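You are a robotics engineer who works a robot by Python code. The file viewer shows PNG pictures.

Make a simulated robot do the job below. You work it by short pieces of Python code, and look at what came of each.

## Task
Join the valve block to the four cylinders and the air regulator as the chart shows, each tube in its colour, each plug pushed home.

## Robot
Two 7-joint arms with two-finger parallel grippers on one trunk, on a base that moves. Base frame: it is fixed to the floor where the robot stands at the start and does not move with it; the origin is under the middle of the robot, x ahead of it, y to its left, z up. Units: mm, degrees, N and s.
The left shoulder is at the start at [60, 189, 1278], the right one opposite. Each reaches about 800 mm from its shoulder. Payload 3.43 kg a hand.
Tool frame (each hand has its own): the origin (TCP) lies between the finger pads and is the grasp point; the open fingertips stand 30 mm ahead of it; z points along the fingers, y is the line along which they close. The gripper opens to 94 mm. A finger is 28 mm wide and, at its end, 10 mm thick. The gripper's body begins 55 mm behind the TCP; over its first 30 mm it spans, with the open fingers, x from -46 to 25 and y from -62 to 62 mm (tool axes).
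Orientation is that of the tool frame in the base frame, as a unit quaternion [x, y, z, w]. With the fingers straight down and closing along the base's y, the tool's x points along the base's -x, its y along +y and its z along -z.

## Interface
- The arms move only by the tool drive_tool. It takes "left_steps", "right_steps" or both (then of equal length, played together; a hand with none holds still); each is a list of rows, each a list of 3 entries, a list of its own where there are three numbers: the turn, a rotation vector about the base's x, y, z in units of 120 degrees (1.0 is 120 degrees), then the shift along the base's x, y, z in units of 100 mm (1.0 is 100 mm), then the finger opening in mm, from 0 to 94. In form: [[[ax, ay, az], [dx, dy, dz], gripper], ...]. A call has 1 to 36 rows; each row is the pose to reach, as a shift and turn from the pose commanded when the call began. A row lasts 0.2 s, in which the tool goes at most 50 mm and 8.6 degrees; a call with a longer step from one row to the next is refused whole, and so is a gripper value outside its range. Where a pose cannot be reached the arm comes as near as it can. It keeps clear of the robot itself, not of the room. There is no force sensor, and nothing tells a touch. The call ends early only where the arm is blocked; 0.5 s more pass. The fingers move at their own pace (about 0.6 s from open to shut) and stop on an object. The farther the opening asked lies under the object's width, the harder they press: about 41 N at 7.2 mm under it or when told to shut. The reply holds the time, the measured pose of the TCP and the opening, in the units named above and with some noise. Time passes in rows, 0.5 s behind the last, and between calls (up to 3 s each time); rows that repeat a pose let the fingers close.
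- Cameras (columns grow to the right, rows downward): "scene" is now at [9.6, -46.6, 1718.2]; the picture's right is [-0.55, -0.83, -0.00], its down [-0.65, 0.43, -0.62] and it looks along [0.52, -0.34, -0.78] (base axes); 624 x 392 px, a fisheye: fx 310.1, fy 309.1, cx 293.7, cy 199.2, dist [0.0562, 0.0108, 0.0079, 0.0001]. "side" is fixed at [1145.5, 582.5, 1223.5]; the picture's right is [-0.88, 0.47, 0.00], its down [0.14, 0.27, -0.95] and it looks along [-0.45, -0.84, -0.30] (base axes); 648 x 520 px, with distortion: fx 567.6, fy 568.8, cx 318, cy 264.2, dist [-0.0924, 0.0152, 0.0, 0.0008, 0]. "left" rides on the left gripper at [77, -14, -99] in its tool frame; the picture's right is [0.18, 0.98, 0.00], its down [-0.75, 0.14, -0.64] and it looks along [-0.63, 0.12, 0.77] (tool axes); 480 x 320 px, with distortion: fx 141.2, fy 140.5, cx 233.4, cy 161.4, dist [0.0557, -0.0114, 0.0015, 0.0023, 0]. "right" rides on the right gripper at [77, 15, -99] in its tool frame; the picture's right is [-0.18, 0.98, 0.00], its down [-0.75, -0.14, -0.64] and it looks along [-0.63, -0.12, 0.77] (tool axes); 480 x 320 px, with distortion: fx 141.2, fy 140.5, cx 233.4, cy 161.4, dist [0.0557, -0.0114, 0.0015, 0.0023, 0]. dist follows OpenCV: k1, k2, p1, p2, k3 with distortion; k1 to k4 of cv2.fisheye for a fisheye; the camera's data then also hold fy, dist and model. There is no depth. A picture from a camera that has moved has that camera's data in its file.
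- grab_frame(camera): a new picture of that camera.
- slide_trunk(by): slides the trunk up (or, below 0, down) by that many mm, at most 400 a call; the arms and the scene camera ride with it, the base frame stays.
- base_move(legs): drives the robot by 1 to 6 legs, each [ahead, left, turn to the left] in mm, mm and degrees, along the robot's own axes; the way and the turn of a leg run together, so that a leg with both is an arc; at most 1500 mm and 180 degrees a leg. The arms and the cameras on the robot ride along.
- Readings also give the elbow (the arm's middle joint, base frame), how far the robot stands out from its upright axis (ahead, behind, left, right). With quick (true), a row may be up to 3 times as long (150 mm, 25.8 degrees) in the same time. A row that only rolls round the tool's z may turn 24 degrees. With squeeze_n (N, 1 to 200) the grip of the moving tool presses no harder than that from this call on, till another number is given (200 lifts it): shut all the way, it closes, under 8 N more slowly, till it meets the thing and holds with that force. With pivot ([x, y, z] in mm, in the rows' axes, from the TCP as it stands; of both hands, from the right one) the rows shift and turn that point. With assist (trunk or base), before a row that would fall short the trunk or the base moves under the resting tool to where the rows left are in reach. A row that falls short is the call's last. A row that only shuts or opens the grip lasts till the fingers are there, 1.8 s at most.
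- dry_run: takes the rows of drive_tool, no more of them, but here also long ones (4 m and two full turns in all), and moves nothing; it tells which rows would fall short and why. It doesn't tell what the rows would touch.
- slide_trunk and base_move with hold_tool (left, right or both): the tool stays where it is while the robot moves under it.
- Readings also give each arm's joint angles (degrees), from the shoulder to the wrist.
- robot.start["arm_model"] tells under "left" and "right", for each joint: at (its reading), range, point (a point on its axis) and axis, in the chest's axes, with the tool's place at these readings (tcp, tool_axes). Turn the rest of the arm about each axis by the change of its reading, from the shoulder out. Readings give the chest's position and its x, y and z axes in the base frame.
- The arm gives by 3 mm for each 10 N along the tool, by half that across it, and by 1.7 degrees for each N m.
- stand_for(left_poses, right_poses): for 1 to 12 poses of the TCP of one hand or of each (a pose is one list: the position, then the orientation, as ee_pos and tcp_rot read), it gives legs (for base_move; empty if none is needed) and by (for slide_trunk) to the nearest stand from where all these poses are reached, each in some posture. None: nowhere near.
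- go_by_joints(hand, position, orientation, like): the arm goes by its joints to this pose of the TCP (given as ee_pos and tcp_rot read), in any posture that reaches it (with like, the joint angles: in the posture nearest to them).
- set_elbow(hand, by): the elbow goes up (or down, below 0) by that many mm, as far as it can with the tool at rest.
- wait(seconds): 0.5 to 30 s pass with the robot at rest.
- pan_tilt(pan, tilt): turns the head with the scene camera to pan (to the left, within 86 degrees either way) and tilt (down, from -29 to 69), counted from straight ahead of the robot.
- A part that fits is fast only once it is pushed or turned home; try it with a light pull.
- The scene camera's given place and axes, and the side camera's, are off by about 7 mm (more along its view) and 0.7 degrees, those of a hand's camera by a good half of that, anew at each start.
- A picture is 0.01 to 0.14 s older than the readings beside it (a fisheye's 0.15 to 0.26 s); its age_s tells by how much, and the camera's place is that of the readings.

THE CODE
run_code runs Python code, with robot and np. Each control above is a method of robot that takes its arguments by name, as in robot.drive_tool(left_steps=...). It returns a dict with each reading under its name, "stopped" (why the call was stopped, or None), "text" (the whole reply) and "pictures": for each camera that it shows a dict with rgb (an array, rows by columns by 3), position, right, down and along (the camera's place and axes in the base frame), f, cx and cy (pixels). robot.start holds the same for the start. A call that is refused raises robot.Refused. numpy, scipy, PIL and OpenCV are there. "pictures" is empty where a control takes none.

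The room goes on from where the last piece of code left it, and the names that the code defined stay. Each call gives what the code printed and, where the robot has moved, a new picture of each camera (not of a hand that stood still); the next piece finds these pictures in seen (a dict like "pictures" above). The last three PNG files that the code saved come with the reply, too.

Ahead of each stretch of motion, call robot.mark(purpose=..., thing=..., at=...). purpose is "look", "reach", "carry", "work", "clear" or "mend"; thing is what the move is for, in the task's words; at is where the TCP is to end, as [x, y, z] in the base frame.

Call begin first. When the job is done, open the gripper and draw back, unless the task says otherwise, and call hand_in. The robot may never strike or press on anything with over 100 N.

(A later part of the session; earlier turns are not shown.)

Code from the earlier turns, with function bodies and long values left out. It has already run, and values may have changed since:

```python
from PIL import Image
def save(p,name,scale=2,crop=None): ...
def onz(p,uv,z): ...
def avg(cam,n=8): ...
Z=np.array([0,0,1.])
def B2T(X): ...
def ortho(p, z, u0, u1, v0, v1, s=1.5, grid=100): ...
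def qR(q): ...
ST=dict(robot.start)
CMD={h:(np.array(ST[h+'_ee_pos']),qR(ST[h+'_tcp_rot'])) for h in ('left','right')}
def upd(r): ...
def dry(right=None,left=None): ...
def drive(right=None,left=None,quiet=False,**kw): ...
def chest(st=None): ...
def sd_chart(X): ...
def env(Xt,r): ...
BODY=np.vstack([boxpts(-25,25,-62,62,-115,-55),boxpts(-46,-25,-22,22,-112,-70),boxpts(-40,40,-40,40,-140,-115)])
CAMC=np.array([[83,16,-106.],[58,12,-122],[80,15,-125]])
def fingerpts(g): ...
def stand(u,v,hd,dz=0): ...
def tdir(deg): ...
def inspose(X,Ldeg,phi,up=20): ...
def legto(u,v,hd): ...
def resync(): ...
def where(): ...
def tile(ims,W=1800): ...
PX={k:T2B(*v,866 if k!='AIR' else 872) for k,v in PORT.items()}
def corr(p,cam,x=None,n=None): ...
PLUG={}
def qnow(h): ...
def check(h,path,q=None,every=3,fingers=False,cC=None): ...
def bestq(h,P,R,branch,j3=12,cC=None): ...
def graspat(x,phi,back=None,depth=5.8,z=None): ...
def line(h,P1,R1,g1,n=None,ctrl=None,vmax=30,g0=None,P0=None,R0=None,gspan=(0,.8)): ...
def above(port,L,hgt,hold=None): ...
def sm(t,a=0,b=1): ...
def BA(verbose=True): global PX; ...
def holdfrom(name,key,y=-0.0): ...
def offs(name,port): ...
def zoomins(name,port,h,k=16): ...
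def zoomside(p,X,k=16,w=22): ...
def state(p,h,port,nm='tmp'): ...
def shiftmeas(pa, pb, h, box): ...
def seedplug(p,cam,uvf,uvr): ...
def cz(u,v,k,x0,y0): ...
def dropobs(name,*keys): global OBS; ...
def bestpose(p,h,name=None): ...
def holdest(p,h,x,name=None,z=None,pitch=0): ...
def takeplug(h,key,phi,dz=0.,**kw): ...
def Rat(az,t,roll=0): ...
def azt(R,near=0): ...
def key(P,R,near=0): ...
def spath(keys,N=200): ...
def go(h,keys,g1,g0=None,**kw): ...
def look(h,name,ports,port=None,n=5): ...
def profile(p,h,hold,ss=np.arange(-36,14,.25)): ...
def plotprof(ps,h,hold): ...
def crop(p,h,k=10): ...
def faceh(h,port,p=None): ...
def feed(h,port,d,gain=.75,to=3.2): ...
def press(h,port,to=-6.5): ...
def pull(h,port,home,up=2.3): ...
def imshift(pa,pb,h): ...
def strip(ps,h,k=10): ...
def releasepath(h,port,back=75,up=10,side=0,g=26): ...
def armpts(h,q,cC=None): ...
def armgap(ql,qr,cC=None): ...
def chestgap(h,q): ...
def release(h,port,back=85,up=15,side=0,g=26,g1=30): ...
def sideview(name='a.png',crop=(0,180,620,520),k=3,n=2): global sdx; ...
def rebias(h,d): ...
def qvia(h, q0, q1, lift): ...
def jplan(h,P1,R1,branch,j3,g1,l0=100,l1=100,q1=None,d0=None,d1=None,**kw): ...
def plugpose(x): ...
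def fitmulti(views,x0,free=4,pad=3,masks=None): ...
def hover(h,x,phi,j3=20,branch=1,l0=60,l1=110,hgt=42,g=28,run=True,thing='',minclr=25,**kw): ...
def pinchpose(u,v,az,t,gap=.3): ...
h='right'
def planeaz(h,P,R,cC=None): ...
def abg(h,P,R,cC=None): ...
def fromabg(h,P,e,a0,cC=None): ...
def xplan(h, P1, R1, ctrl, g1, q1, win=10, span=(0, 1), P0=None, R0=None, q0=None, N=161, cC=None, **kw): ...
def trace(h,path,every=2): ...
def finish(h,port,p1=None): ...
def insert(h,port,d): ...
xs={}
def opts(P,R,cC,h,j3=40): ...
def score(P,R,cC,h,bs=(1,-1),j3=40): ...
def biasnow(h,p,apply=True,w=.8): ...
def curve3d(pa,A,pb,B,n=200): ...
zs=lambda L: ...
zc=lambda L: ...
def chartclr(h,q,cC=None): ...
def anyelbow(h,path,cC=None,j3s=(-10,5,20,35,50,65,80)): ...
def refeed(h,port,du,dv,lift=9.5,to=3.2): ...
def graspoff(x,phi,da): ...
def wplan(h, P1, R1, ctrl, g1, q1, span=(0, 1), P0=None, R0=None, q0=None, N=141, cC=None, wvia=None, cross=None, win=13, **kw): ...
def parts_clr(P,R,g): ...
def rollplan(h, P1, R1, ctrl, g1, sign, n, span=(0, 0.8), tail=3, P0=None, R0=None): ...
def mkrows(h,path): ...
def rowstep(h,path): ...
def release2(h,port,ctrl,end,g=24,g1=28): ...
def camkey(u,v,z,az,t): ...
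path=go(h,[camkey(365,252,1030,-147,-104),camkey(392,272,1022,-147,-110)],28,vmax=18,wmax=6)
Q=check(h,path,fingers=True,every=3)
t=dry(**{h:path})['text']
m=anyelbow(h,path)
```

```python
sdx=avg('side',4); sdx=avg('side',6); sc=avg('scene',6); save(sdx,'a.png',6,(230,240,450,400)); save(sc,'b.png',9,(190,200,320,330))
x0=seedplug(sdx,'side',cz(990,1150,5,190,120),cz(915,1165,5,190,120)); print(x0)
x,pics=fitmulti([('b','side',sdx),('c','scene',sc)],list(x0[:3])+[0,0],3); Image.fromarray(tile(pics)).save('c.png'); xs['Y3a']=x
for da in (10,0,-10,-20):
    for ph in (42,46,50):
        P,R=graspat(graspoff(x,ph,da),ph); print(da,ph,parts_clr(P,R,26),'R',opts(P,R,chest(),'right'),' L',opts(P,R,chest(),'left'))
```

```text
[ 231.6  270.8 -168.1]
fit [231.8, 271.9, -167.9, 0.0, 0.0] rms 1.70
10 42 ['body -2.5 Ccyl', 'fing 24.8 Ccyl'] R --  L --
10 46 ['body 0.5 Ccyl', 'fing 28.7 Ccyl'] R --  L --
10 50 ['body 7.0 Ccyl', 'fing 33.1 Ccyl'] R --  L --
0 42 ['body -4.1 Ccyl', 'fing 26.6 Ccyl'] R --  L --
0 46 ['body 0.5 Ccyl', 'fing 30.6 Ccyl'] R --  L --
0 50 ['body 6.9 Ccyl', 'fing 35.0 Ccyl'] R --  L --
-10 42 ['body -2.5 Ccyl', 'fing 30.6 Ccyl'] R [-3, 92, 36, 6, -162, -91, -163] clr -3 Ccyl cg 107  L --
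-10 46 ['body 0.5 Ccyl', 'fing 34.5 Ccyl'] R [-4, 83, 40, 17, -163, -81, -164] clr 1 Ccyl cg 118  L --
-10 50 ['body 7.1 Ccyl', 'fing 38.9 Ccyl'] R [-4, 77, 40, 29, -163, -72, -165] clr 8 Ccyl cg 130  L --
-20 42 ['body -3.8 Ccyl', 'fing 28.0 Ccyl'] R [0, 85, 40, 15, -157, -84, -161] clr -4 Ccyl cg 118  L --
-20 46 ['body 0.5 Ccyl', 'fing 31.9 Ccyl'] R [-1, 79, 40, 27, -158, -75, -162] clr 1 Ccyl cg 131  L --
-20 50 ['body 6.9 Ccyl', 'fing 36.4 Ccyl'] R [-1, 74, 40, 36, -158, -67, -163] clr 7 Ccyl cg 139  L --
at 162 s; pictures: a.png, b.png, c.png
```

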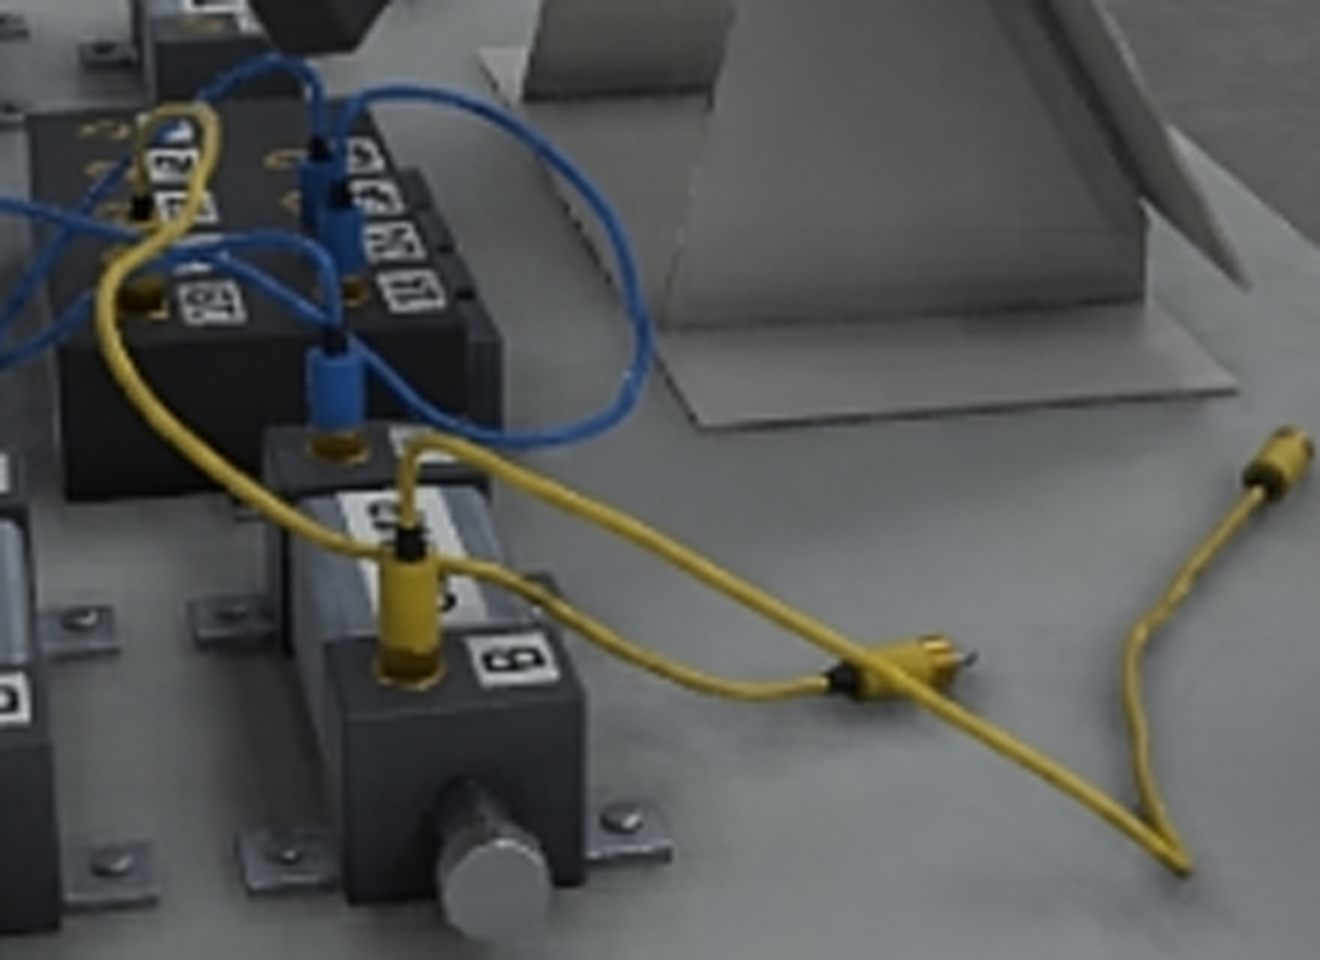

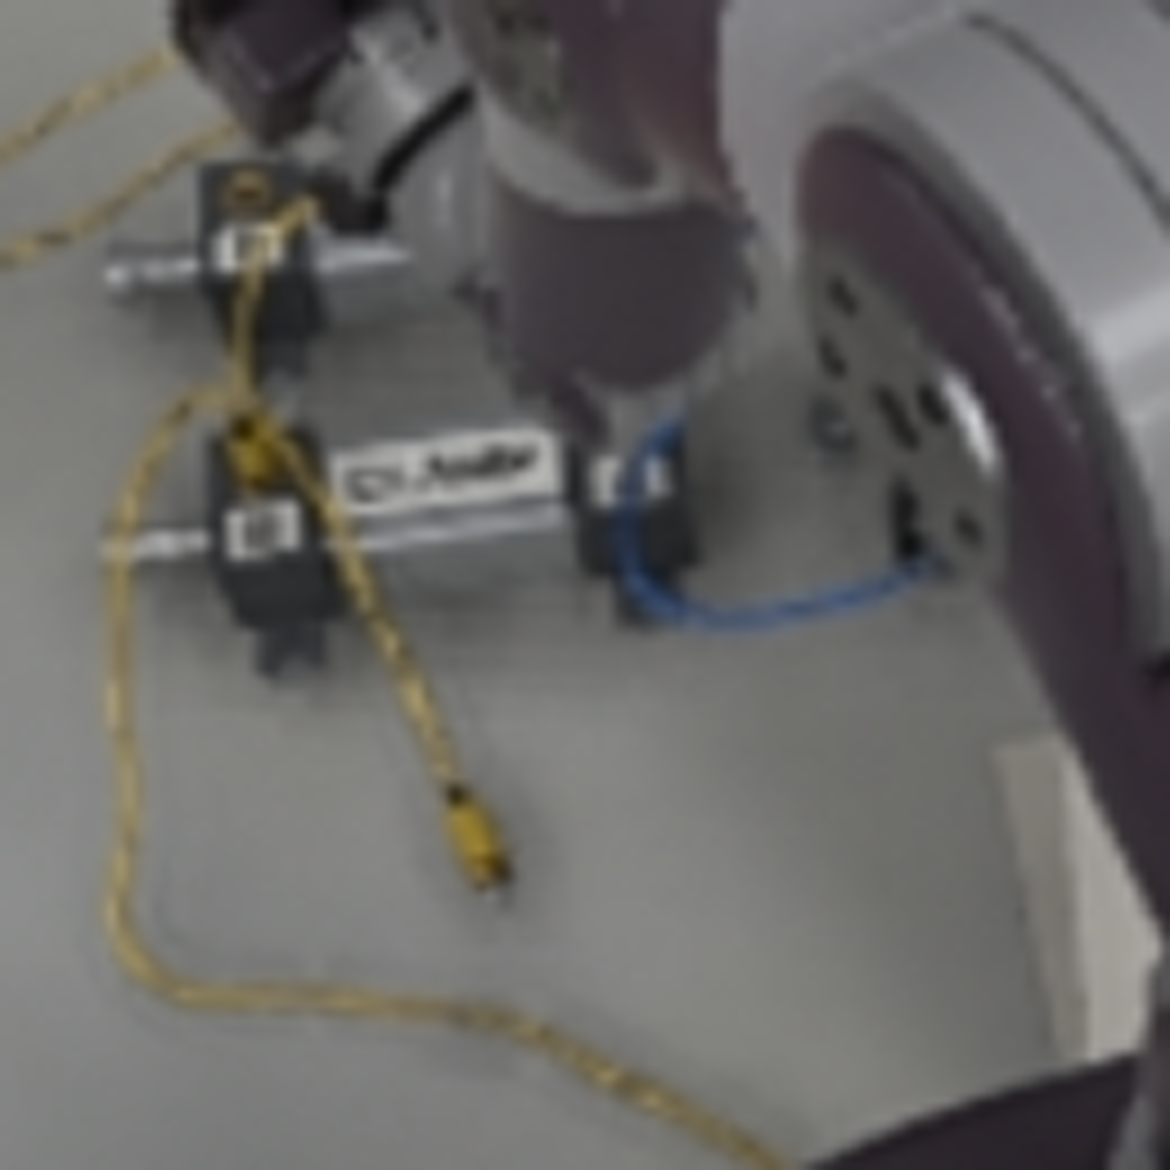

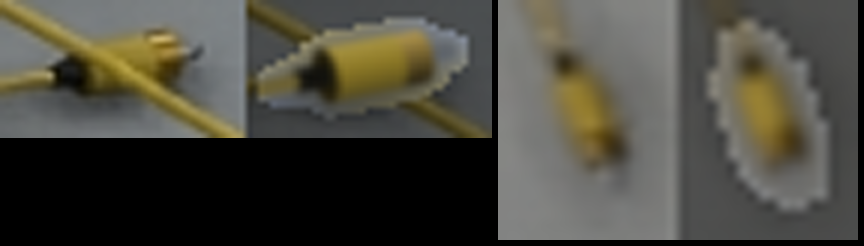

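```python
CHP=np.array([[145-25*(abs(y)/162)**2,y,z] for y in np.linspace(-270,270,19) for z in (-180,-145,-108)]+[[x_,y,-180] for x_ in (-60,0,50) for y in np.linspace(-270,270,10)])
def chestclr(cC):
    c,C=cC; return sd_chart(B2T(c+CHP@C.T)).min()
print(chestclr(chest()),ST['stands out'])
res=[]
for hh in ('right','left'):
  for hd in (-20,0,10,20,30,40):
    for u in (-100,-70,-40,-10,15):
      for v in (170,210,250,290):
        for dz in (0,60):
          cC=stand(u,v,hd,dz); cc=chestclr(cC)
          if cc<35: continue
          s=[score(*graspat(x,48),cC,hh,(1,))]
          if s[0][0]<5: continue
          s+=[score(*inspose(PX['LB'],-147,48),cC,hh),score(*graspat(xs['Y4b'],42),cC,'right',(1,)),score(*inspose(PX['2B'],-90,42),cC,'right',(-1,))]
          res.append((min(s[0][0]+25,*[a[0] for a in s[1:]]),hh,(u,v,hd,dz),round(cc),s))
res.sort(key=lambda r:-r[0])
for r in res[:14]: print(round(r[0]),r[1:4],[round(a[0]) for a in r[4]],r[4][0][1].round(0))
```

```text
152.37228064021144 [630.0, 256.0, 559.0, 257.0]
21 ('right', (-100, 290, 40, 60), 106) [9, 21, 45, 38] [20. 78. 40. 53.  7. 51.  2.]
21 ('right', (-100, 250, 40, 60), 99) [7, 21, 45, 40] [14. 82. 32. 55. 12. 52.  3.]
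21 ('right', (-70, 290, 40, 60), 83) [9, 21, 45, 40] [18. 77. 40. 61. 10. 44.  1.]
21 ('right', (-70, 250, 40, 60), 73) [9, 21, 45, 40] [12. 78. 40. 56. 15. 48.  2.]
21 ('right', (-70, 210, 40, 60), 73) [9, 21, 45, 40] [ 6. 79. 40. 50. 18. 53.  5.]
21 ('right', (-40, 290, 40, 60), 64) [9, 21, 45, 40] [16. 76. 40. 67. 13. 39. -1.]
21 ('right', (-40, 250, 40, 60), 50) [9, 21, 45, 40] [ 9. 77. 40. 63. 19. 42.  0.]
21 ('right', (-40, 210, 40, 60), 50) [9, 21, 45, 40] [ 3. 77. 40. 57. 22. 47.  3.]
21 ('right', (-40, 170, 40, 60), 50) [9, 21, 45, 40] [-2. 79. 40. 50. 25. 52.  7.]
21 ('right', (-10, 290, 40, 60), 50) [9, 21, 45, 40] [13. 76. 40. 73. 18. 33. -4.]
21 ('right', (-10, 250, 40, 60), 39) [9, 21, 45, 40] [ 6. 76. 40. 69. 24. 37. -3.]
21 ('right', (-10, 210, 40, 60), 39) [9, 21, 45, 40] [ 0. 76. 40. 63. 28. 42.  0.]
21 ('right', (15, 290, 40, 60), 46) [9, 21, 39, 40] [10. 76. 40. 77. 24. 29. -9.]
21 ('right', (15, 250, 40, 60), 39) [9, 21, 41, 40] [ 3. 76. 40. 73. 30. 34. -7.]
at 162 s; pictures: none, as the robot has not moved
```

```python
for L in (-135,-140,-145,-150,-155):
    for ph in (46,48,50):
        P,R=inspose(PX['LB'],L,ph,up=0); o=env(B2T(P+np.vstack([BODY,CAMC])@R.T),np.r_[np.zeros(len(BODY)),22,8,10]); print(L,ph,{k:round(v) for k,v in o.items() if v<25})
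res=[]
for hd in (20,25,30,35):
    for u in (-90,-70,-50,-30):
      for v in (190,210,230,250):
          cC=stand(u,v,hd,0); cc=chestclr(cC)
          if cc<40: continue
          s=[score(*graspat(x,49),cC,'right',(1,))]
          if s[0][0]<5: continue
          s+=[score(*inspose(PX['LB'],-147,48),cC,'right'),score(*graspat(xs['Y4b'],42),cC,'right',(1,)),score(*inspose(PX['2B'],-90,42),cC,'right',(-1,))]
          print((u,v,hd),round(cc),[round(a[0]) for a in s],s[0][1].round(0),s[2][1].round(0))
```

```text
-135 46 {'Ccyl': 3, 'plugCA': -2, 'plugLA': 20, 'plugCB': 14}
-135 48 {'Ccyl': -3, 'plugCA': -2, 'plugLA': 19, 'plugCB': 14}
-135 50 {'Lcyl': 25, 'Ccyl': -9, 'plugCA': -3, 'plugLA': 19, 'plugCB': 14}
-140 46 {'Ccyl': 3, 'plugCA': 10, 'plugCB': 7}
-140 48 {'Ccyl': -3, 'plugCA': 9, 'plugCB': 7}
-140 50 {'Lcyl': 25, 'Ccyl': -9, 'plugCA': 9, 'plugCB': 7}
-145 46 {'Ccyl': 3, 'plugCA': 23, 'plugCB': 5}
-145 48 {'Ccyl': -3, 'plugCA': 23, 'plugCB': 2}
-145 50 {'Lcyl': 25, 'Ccyl': -9, 'plugCA': 22, 'plugCB': 1}
-150 46 {'Ccyl': 3, 'plugCB': 5}
-150 48 {'Ccyl': -3, 'plugCB': 2}
-150 50 {'Ccyl': -9, 'plugCB': 1}
-155 46 {'Ccyl': 3, 'plugCB': 11}
-155 48 {'Ccyl': -3, 'plugCB': 8}
-155 50 {'Ccyl': -9, 'plugCB': 4}
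(-50, 250, 20) 80 [8, 21, 45, 40] [-13.  71.  32.  65.  17.  53.   6.] [-37.  68.  40.  88.   7.  33.  -3.]
(-30, 210, 20) 62 [6, 21, 45, 40] [-20.  75.  24.  69.  23.  52.   7.] [-45.  67.  40.  83.  16.  38.  -4.]
(-30, 230, 20) 63 [8, 21, 45, 40] [-17.  70.  32.  66.  21.  51.   6.] [-43.  68.  40.  86.  15.  34.  -5.]
(-30, 250, 20) 63 [11, 21, 45, 40] [-15.  66.  40.  63.  19.  51.   5.] [-41.  68.  40.  90.  14.  31.  -6.]
(-70, 250, 25) 85 [8, 21, 45, 40] [-6. 71. 32. 65. 16. 53.  5.] [-29.  68.  40.  89.   4.  31.  -1.]
(-50, 210, 25) 67 [6, 21, 45, 40] [-13.  75.  24.  69.  21.  52.   7.] [-37.  67.  40.  84.  14.  37.  -4.]
(-50, 230, 25) 67 [8, 21, 45, 40] [-10.  70.  32.  67.  19.  51.   6.] [-35.  68.  40.  88.  12.  33.  -4.]
(-50, 250, 25) 67 [11, 21, 45, 40] [-8. 66. 40. 63. 17. 51.  5.] [-33.  68.  40.  91.  10.  29.  -4.]
(-30, 190, 25) 50 [8, 21, 45, 40] [-17.  71.  32.  64.  24.  53.   8.] [-43.  67.  40.  82.  20.  39.  -4.]
(-30, 210, 25) 50 [11, 21, 45, 40] [-15.  67.  40.  61.  23.  52.   7.] [-41.  68.  40.  86.  20.  35.  -6.]
(-30, 230, 25) 50 [11, 21, 45, 40] [-12.  66.  40.  65.  21.  50.   5.] [-39.  68.  40.  89.  19.  31.  -7.]
(-30, 250, 25) 50 [11, 21, 45, 40] [-10.  65.  40.  68.  20.  48.   4.] [-37.  69.  40.  92.  18.  28.  -9.]
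(-90, 250, 30) 87 [7, 21, 45, 40] [ 1. 71. 32. 65. 14. 53.  5.] [-21.  68.  40.  89.  -1.  30.   0.]
(-70, 210, 30) 70 [6, 21, 45, 40] [-6. 74. 24. 70. 19. 52.  6.] [-30.  68.  40.  86.  11.  35.  -3.]
(-70, 230, 30) 70 [8, 21, 45, 40] [-3. 70. 32. 67. 18. 51.  5.] [-27.  68.  40.  89.   9.  31.  -3.]
(-70, 250, 30) 70 [11, 21, 45, 40] [-1. 66. 40. 63. 16. 51.  4.] [-25.  69.  40.  92.   5.  28.  -2.]
(-50, 190, 30) 52 [8, 21, 45, 40] [-10.  71.  32.  64.  23.  53.   7.] [-35.  67.  40.  84.  18.  37.  -5.]
(-50, 210, 30) 52 [11, 21, 45, 40] [-7. 67. 40. 61. 21. 52.  7.] [-34.  68.  40.  87.  17.  33.  -6.]
(-50, 230, 30) 52 [11, 21, 45, 40] [-5. 66. 40. 65. 19. 50.  5.] [-31.  68.  40.  90.  15.  30.  -7.]
(-50, 250, 30) 52 [11, 21, 45, 40] [-2. 65. 40. 68. 18. 48.  3.] [-29.  69.  40.  93.  13.  26.  -7.]
(-90, 210, 35) 73 [6, 21, 45, 40] [ 2. 74. 24. 70. 18. 52.  5.] [-21.  68.  40.  87.   7.  34.  -2.]
(-90, 230, 35) 73 [8, 21, 45, 40] [ 4. 70. 32. 66. 16. 52.  5.] [-19.  68.  40.  90.   4.  30.  -2.]
(-90, 250, 35) 73 [11, 21, 45, 40] [ 7. 66. 40. 63. 13. 52.  4.] [-16.  69.  40.  92.  -1.  27.   0.]
(-70, 190, 35) 56 [8, 21, 45, 40] [-2. 71. 32. 65. 21. 53.  7.] [-28.  68.  40.  85.  15.  35.  -4.]
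(-70, 210, 35) 56 [11, 21, 45, 40] [ 0. 67. 40. 62. 19. 52.  6.] [-25.  68.  40.  89.  13.  32.  -5.]
(-70, 230, 35) 56 [11, 21, 45, 40] [ 3. 66. 40. 65. 17. 50.  4.] [-23.  69.  40.  92.  11.  28.  -5.]
(-70, 250, 35) 56 [11, 21, 45, 40] [ 5. 65. 40. 68. 16. 48.  3.] [-20.  69.  40.  94.   7.  24.  -4.]
at 162 s; pictures: none, as the robot has not moved
```

```python
for st in ((-45,240,25),(-55,240,28),(-60,235,30)):
    cC=stand(*st); print(st,round(chestclr(cC)))
    for ph in (47,49): print('  pick',ph,opts(*graspat(x,ph),cC,'right'))
    for L in (105,120,135,150): print('  LB',L,opts(*inspose(PX['LB'],L,48,up=0),cC,'right'))
    print('  Y4b',opts(*graspat(xs['Y4b'],42),cC,'right')); print('  2B',opts(*inspose(PX['2B'],-90,42),cC,'right'))
cs,cc=corr(sdx,'side'),corr(sc,'scene')
zs=lambda L:[cz(a,b,6,230,240) for a,b in L]; zc=lambda L:[cz(a,b,9,190,200) for a,b in L]
print(curve3d(cs,zs([(820,683),(740,692),(640,660),(550,605),(480,568),(370,550),(280,515),(160,420),(110,330)]),cc,zc([(452,790),(425,720),(385,630),(345,545),(310,470),(270,425),(245,380),(243,320),(262,250),(310,208)])).round(0))
```

```text
(-45, 240, 25) 63
  pick 47 [-9, 68, 40, 60, 18, 55, 6] clr 3 Ccyl cg 143 | [-9, 61, 60, 40, -163, -61, -172] clr 3 Ccyl cg 126
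  pick 49 [-10, 66, 40, 63, 19, 51, 5] clr 6 Ccyl cg 146 | [-10, 58, 64, 39, -163, -59, -171] clr 6 Ccyl cg 126
  LB 105 --
  LB 120 [-25, 93, 24, 14, 134, -76, -47] clr 34 plugCB cg 78
  LB 135 [-27, 76, 40, 29, 122, -60, -41] clr 13 plugCB cg 94
  LB 150 [-26, 68, 40, 50, -79, 48, 151] clr 4 plugCB cg 113 | [-26, 68, 40, 50, 101, -48, -29] clr 4 plugCB cg 113
  Y4b [-35, 68, 40, 90, 13, 31, -5] clr 44 table cg 83 | [-35, 87, 4, 113, -164, -25, 171] clr 44 table cg 83
  2B [57, 59, 40, 65, 45, 52, -162] clr 35 valve cg 164 | [57, 59, 40, 65, -135, -52, 18] clr 35 valve cg 164
(-55, 240, 28) 63
  pick 47 [-5, 68, 40, 61, 18, 54, 5] clr 3 Ccyl cg 149 | [-5, 60, 64, 36, -164, -62, -172] clr 3 Ccyl cg 127
  pick 49 [-5, 66, 40, 63, 18, 51, 5] clr 6 Ccyl cg 151
  LB 105 --
  LB 120 [-22, 91, 28, 12, 134, -75, -47] clr 34 plugCB cg 85
  LB 135 [-23, 88, 4, 64, -65, 55, 149] clr 13 plugCB cg 120 | [-23, 75, 40, 31, 120, -59, -40] clr 13 plugCB cg 103
  LB 150 [-23, 68, 40, 52, -81, 48, 152] clr 4 plugCB cg 121 | [-23, 68, 40, 52, 99, -48, -28] clr 4 plugCB cg 121
  Y4b [-31, 68, 40, 90, 11, 30, -5] clr 44 table cg 83
  2B [61, 59, 40, 63, 44, 54, -161] clr 35 valve cg 162 | [61, 59, 40, 63, -136, -54, 19] clr 35 valve cg 162
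(-60, 235, 30) 61
  pick 47 [-3, 68, 40, 61, 18, 54, 5] clr 3 Ccyl cg 151
  pick 49 [-3, 66, 40, 63, 18, 51, 5] clr 6 Ccyl cg 154
  LB 105 --
  LB 120 [-20, 91, 28, 11, 134, -75, -47] clr 34 plugCB cg 89
  LB 135 [-21, 88, 4, 64, -65, 55, 149] clr 13 plugCB cg 124 | [-21, 75, 40, 31, 120, -59, -40] clr 13 plugCB cg 107
  LB 150 [-21, 68, 40, 52, -81, 48, 152] clr 4 plugCB cg 125 | [-21, 68, 40, 52, 99, -48, -28] clr 4 plugCB cg 125
  Y4b [-29, 68, 40, 90, 11, 30, -5] clr 44 table cg 83
  2B [63, 59, 40, 63, 44, 54, -161] clr 35 valve cg 162 | [63, 59, 40, 63, -136, -54, 19] clr 35 valve cg 162
[[269. 282. 829.  -1.]
 [291. 288. 831.  -1.]
 [319. 296. 847.  -0.]
 [343. 305. 868.  -0.]
 [361. 310. 882.  -0.]
 [390. 328. 897.  -0.]
 [411. 331. 909.  -0.]
 [436. 319. 929.  -0.]
 [445. 298. 943.  -4.]]
at 162 s; pictures: none, as the robot has not moved
```

```python
pl=avg('left',6); save(pl,'a.png',3)
im=ortho(corr(pl,'left'),0,-600,500,0,1100,1.0,100); Image.fromarray(im).save('b.png'); print(where(),B2T(pl['position']))
```

```text
(np.float64(-139.5), np.float64(215.6), 22.9, 1279.8) [-173.6  676.6 1218.4]
at 162 s; pictures: a.png, b.png
```

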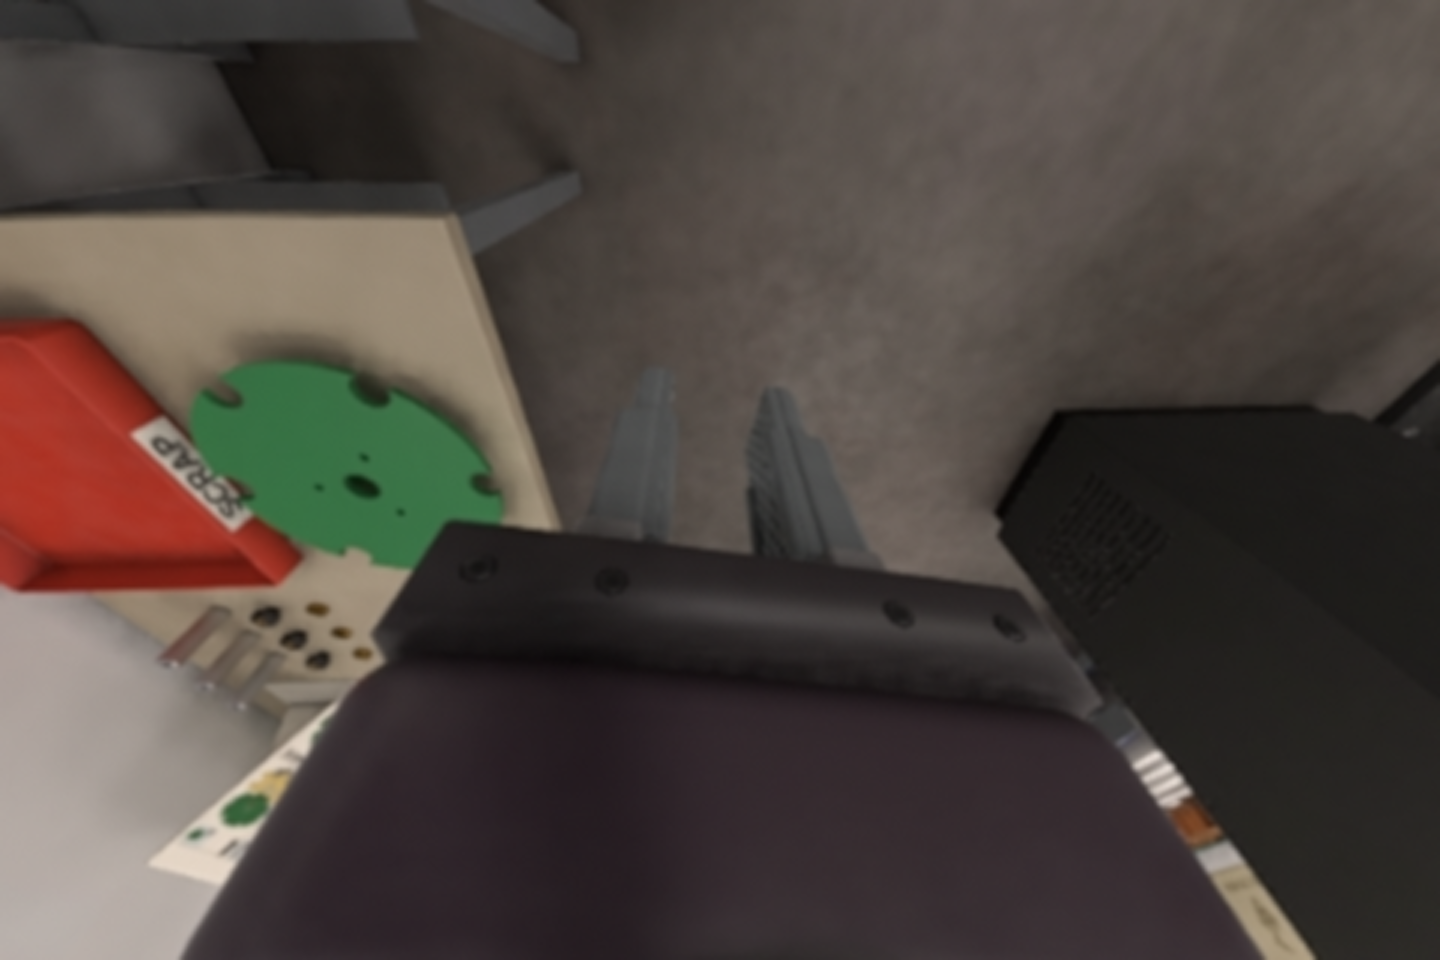

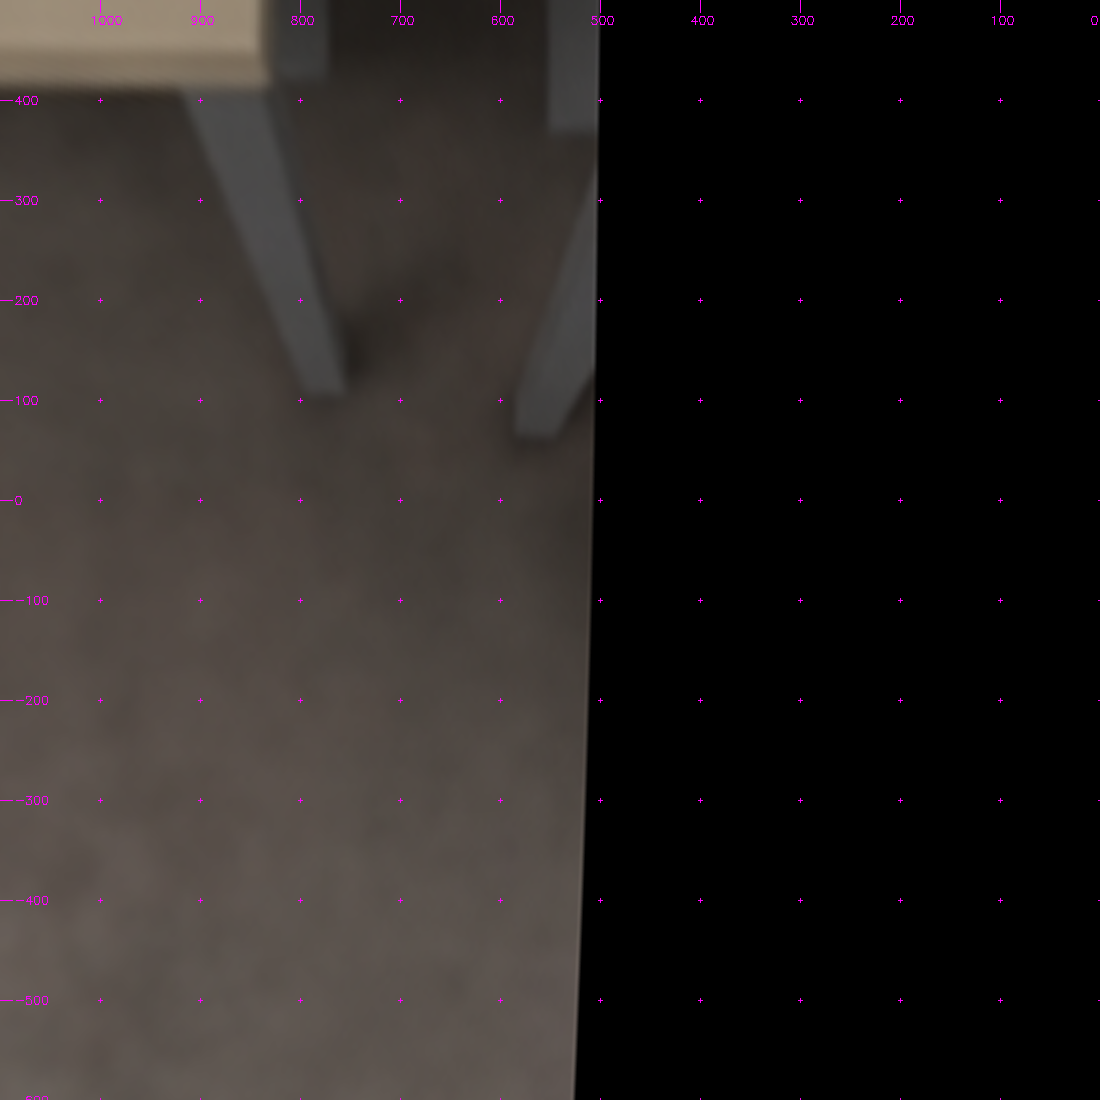

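```python
st=(-66,230,37); cC=stand(*st); phi=47; xg=graspoff(x,phi,-8)
print(round(chestclr(cC)),B2T(onz(corr(pl,'left'),[[352,137]],0)))
print('  pick',opts(*graspat(xg,phi),cC,'right'))
for L in (125,130,135): print('  LB',L,opts(*inspose(PX['LB'],L,phi,up=0),cC,'right'))
print('  Y4b',opts(*graspat(xs['Y4b'],42),cC,'right')); print('  2B',opts(*inspose(PX['2B'],-90,42),cC,'right'))
for s in (.25,.5,.75,1): 
    c_=stand(*(np.array(where()[:3])*(1-s)+np.array(st)*s)); print(round(chestclr(c_)),round(chartclr(h,qnow(h),c_)),end='; ')
```

```text
47 [[-1296.5  1427.1     0. ]]
  pick [8, 66, 40, 67, 22, 49, 4] clr 3 Ccyl cg 167 | [8, 56, 68, 40, -160, -58, -172] clr 3 Ccyl cg 140
  LB 125 [-13, 78, 40, 24, 129, -65, -42] clr 26 plugCB cg 115
  LB 130 [-13, 92, -8, 72, -62, 55, 151] clr 20 plugCB cg 140 | [-13, 74, 40, 33, 124, -60, -38] clr 20 plugCB cg 123
  LB 135 [-13, 72, 36, 45, -63, 55, 146] clr 13 plugCB cg 132 | [-13, 71, 40, 40, 118, -55, -35] clr 13 plugCB cg 129
  Y4b [-22, 69, 40, 93, 13, 26, -7] clr 44 table cg 83 | [-22, 84, 12, 111, -164, -21, 170] clr 44 table cg 83
  2B [72, 59, 40, 63, 42, 54, -162] clr 35 valve cg 162 | [72, 59, 40, 63, -138, -54, 18] clr 35 valve cg 162
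125 105; 98 140; 72 163; 47 147;
at 162 s; pictures: none, as the robot has not moved
```

```python
Pg,Rg=graspat(xg,phi)
robot.mark(purpose='mend',thing='pick the pulled-out yellow plug again (for LIFT B)',at=Pg.tolist())
def goto(u,v,hd):
    leg=legto(u,v,hd); loc={k:(chest()[1].T@(CMD[k][0]-chest()[0]),chest()[1].T@CMD[k][1]) for k in CMD}
    r=robot.base_move(legs=[leg]); upd(r); resync(); print(np.round(leg,1),where(),r['stopped'],key(*CMD['right']).round(0),key(*CMD['left']).round(0)); return r
r=goto(*st)
Ph=Pg+42*Z-6*tdir(xg[2]); q1=bestq(h,Ph,Rg,1,40); print(q1.round(0),B2T(Ph))
```

```text
[ 71.1 -24.3  14.1] (np.float64(-66.3), np.float64(228.5), 37.4, 1278.8) None [ 501.  462. 1132. -133. -110.   -0.] [-227.  747. 1119.  -88.    0.   -0.]
[ 9. 58. 40. 74. 21. 50.  4.] [270.5 276.6 894. ]
at 164 s; pictures: scene, right, left, side
```

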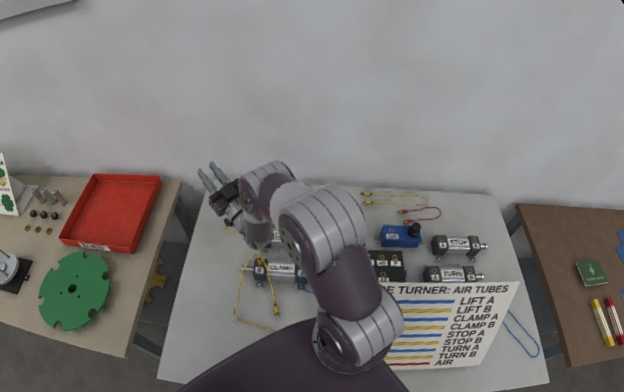

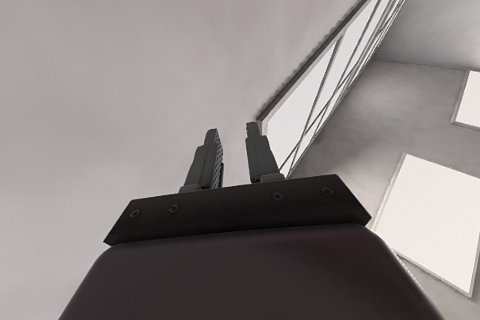

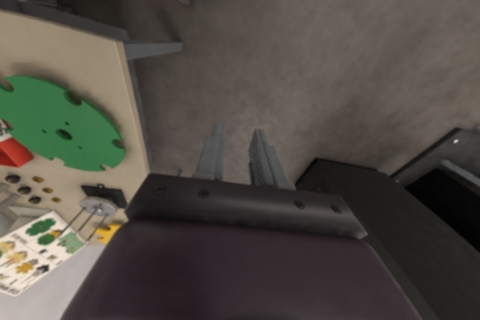

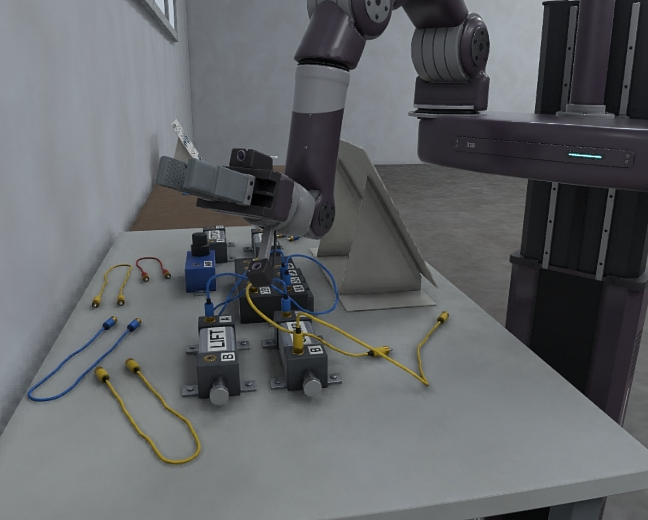

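```python
def allclr(P,R,g=26,lim=30):
    X=np.vstack([BODY,CAMC,fingerpts(g)]); r=np.r_[np.zeros(len(BODY)),18,8,10,np.zeros(len(fingerpts(g)))]
    return {k:round(v,1) for k,v in env(B2T(P+X@R.T),r).items() if v<lim}
print(allclr(Pg,Rg))
path=wplan(h,Ph,Rg,[(440,410,1060),(300,300,1030),(268,278,990)],28,q1,span=(0,.93),cross=0)
full=path+line(h,Pg,Rg,28,n=3,P0=Ph,R0=Rg,g0=28)
Q=check(h,full,fingers=True,every=2); t=dry(**{h:full})['text']; print(t,min(chestgap(h,q) for q in Q),rowstep(h,path)); m=anyelbow(h,full)
```

```text
{'table': np.float64(0.5), 'Ccyl': np.float64(2.1), 'plugCA': np.float64(18.4), 'plugCB': np.float64(8.1)}
0 [ 498.  459. 1128.] [  1  43  60  67 -10 -98   2] e 0.000 clr 113 plugCB
2 [ 478.  443. 1110.] [  0  34  62  79  -8 -89   2] e 0.000 clr 100 plugCB
4 [ 453.  422. 1091.] [  0  25  63  91  -6 -78   3] e 0.000 clr 104 plugCB
6 [ 424.  399. 1074.] [ -1  17  60 101  -4 -64   3] e 0.000 clr 129 plugCB
8 [ 394.  375. 1057.] [ -2  13  56 109  -2 -49   3] e 0.000 clr 127 plugCB
10 [ 364.  351. 1041.] [ -3  11  52 114  -1 -32   3] e 0.000 clr 102 plugCB
12 [ 338.  331. 1025.] [ -4  13  47 114   0 -15   3] e 0.000 clr 91 plugCB
14 [ 316.  314. 1009.] [ -4  19  42 112   3   1   0] e 0.000 clr 84 plugCB
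16 [297. 299. 991.] [ -4  30  34 109   1  16   3] e 0.000 clr 88 plugCB
18 [284. 289. 971.] [ -2  38  31 102   6  29   3] e 0.000 clr 84 Ccyl
20 [276. 283. 952.] [ 2 47 30 96 13 38  3] e 0.000 clr 82 Ccyl
22 [272. 279. 928.] [ 7 56 29 89 20 46  3] e 0.000 clr 56 plugCB
24 [270. 277. 894.] [ 9 64 28 83 22 48  3] e 0.000 clr 33 plugCB
26 [266. 276. 862.] [ 9 70 28 78 23 47  2] e 0.000 clr 11 table
27 [264. 276. 852.] [ 9 72 28 77 23 46  2] e 0.000 clr 0 table
rows 28 min clr 0 table at 27 max e 0.000 max dq [3. 6. 6. 6. 3. 8. 3.] steps 21.2 7.4
every row is in reach 110.9618331805828 9.065722897708993
chart/wall clr by elbow {-10: 121, 5: 132, 20: 131, 35: 131, 50: 131, 65: 131, 80: 127}
at 164 s; pictures: scene, side
```

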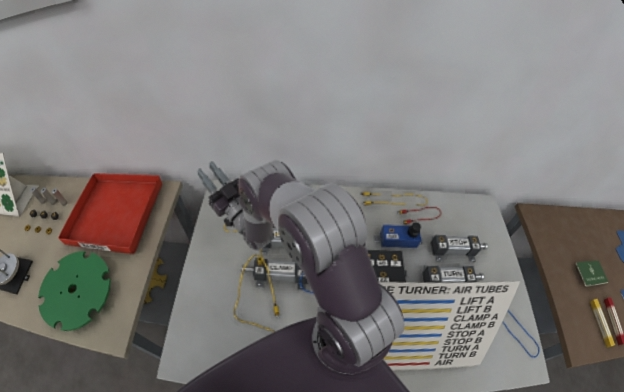

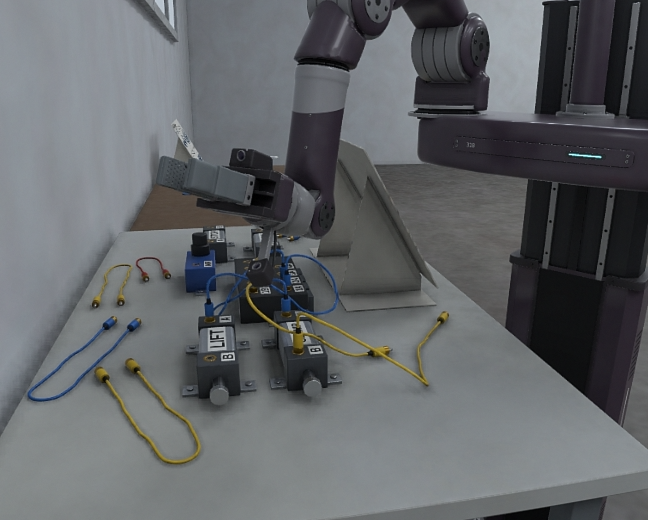

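```python
Ph=Pg+30*Z-4*tdir(xg[2])
path=wplan(h,Ph,Rg,[(440,410,1060),(300,300,1030),(268,278,990)],28,q1,span=(0,.93),cross=0,wmax=7.2)
t=dry(**{h:path})['text']; print(t,rowstep(h,path),len(path))
if t.startswith('every'):
    drive(**{h:path}); p=avg(h,5); save(p,'b.png',5,(130,50,330,200)); sideview('a.png',(230,220,450,400),6,3)
    x,pics=fitmulti([('a','right',p),('b','side',sdx)],x,3); Image.fromarray(tile(pics)).save('c.png'); biasnow(h,p,False)
```

```text
every row is in reach 8.339486981875663 27
right T [267.  275.1 882.3] err(uvz) [-1.45, -1.4, 0.31] ang 0.40 w 27.6 q [8.9, 72.4, 15.6, 89.8, 23.1, 44.9, 1.5] chest z 1283.7
fit [232.6, 271.6, -164.7, 0.0, 0.0] rms 1.49
bias cam [-0.19, -1.27, 0.52] meas [-1.45, -1.4, 0.31] ang 0.13 0.40
at 169 s; pictures: scene, right, side, b.png, a.png, c.png
```

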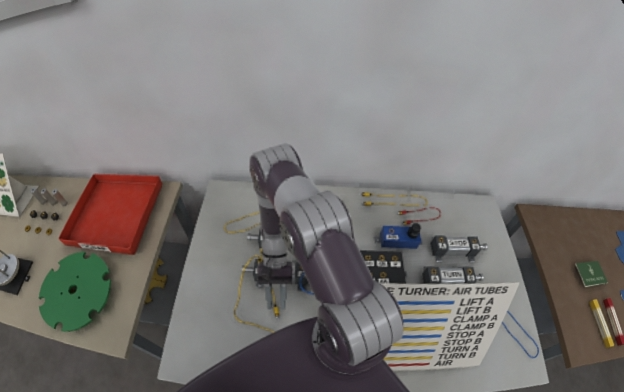

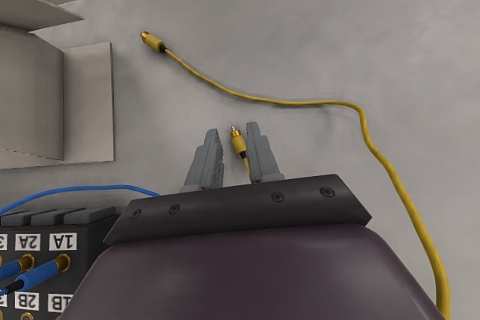

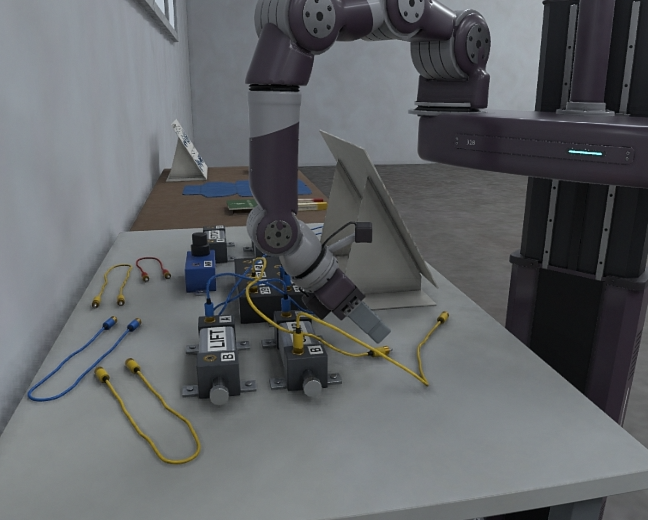

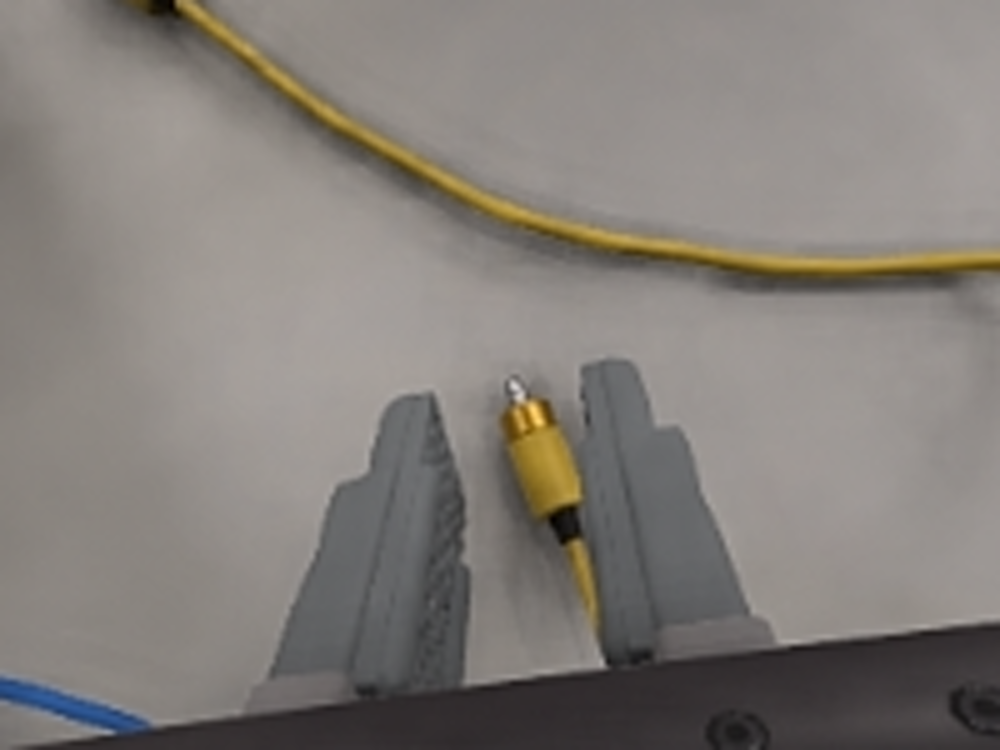

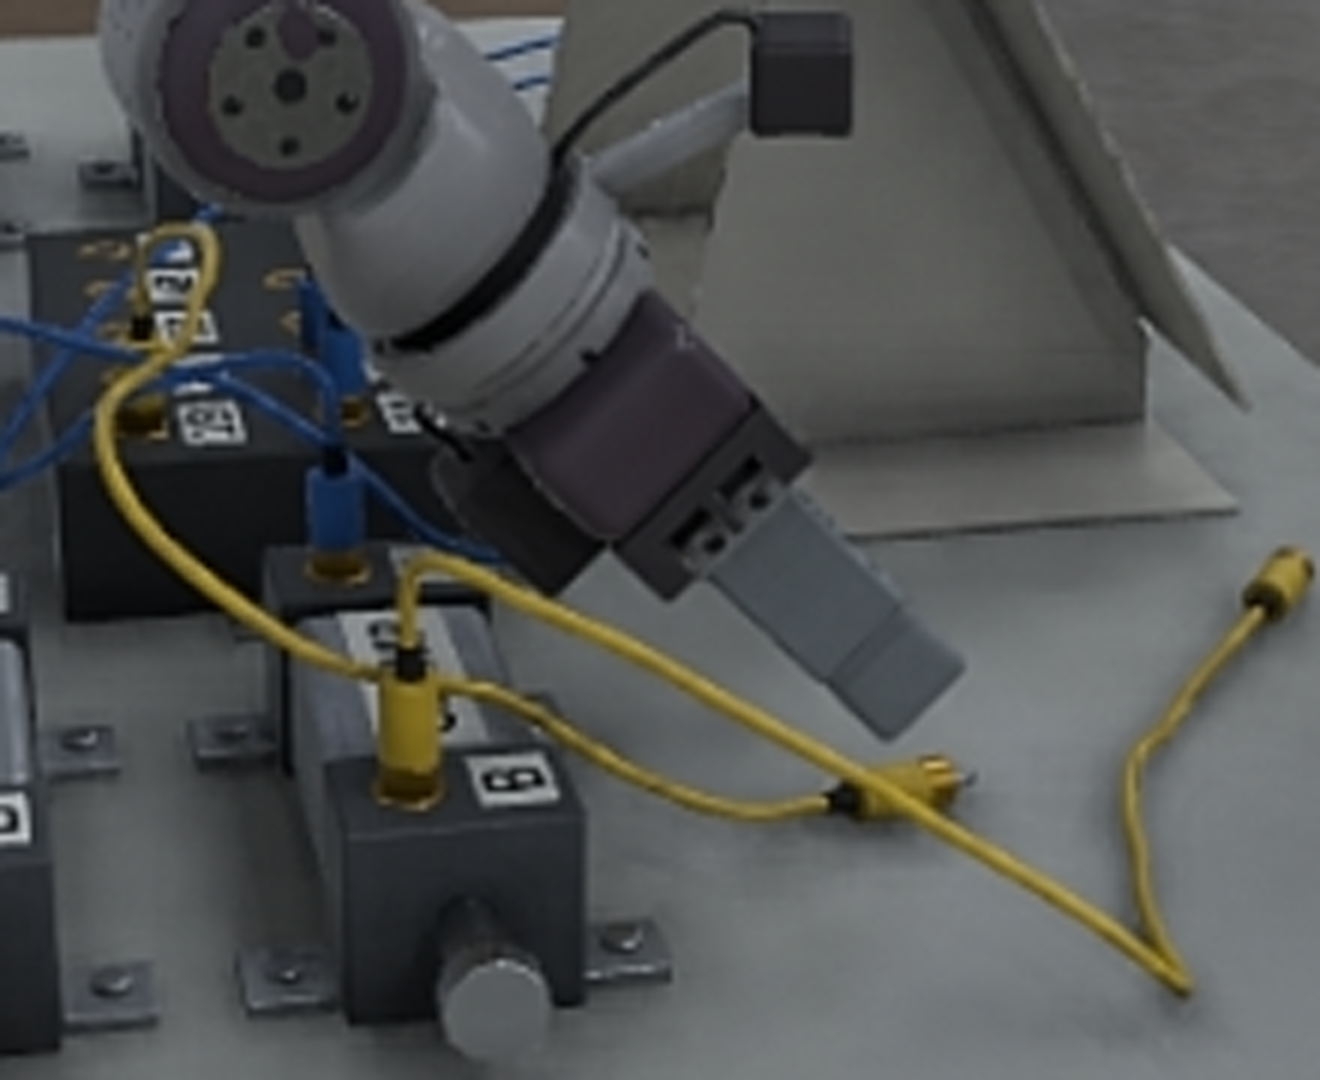

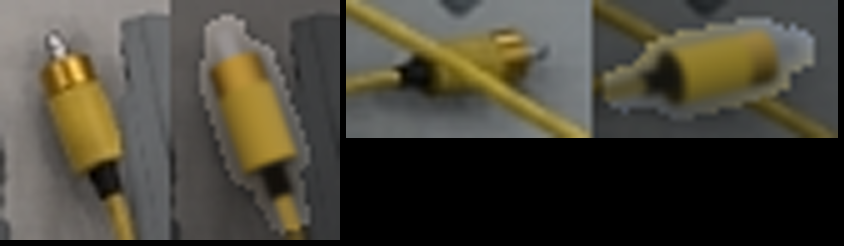

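```python
rebias(h,(-.55,-1.05,.3))
xg=graspoff(x,phi,-7.5); print(allclr(*graspat(xg,phi)))
PLUG['tmp']=xg; p=takeplug(h,'tmp',phi); del PLUG['tmp']
HOLD,pic=holdest(p,h,xg); print(HOLD)
save(p,'b.png',6,(180,80,290,190)); Image.fromarray(pic).save('c.png'); sideview('a.png',(230,220,450,400),6,2)
```

```text
{'table': np.float64(0.5), 'Ccyl': np.float64(2.1), 'plugCA': np.float64(21.4), 'plugCB': np.float64(9.5)}
right T [266.4 278.8 854.9] err(uvz) [1.41, 0.86, 2.91] ang 0.38 w 12.7 q [7.0, 78.2, 15.0, 84.2, 21.2, 45.3, 1.7] chest z 1283.6
from table: face [6.7, 0.21, 44.24] phi 47.1 yaw 0.1 depth 3.5 foot s -24.6 front corner s -4.6
in hand face [4.94, 0.17, 42.6] phi 47.1 yaw 0.0 depth 3.5 foot s -22.2 front corner s -2.2 x [-2.41, 0.17] e 7.1
(array([ 4.9, -0.5, 42.6]), array([0.7, 0. , 0.7]))
at 171 s; pictures: scene, right, side, b.png, c.png, a.png
```

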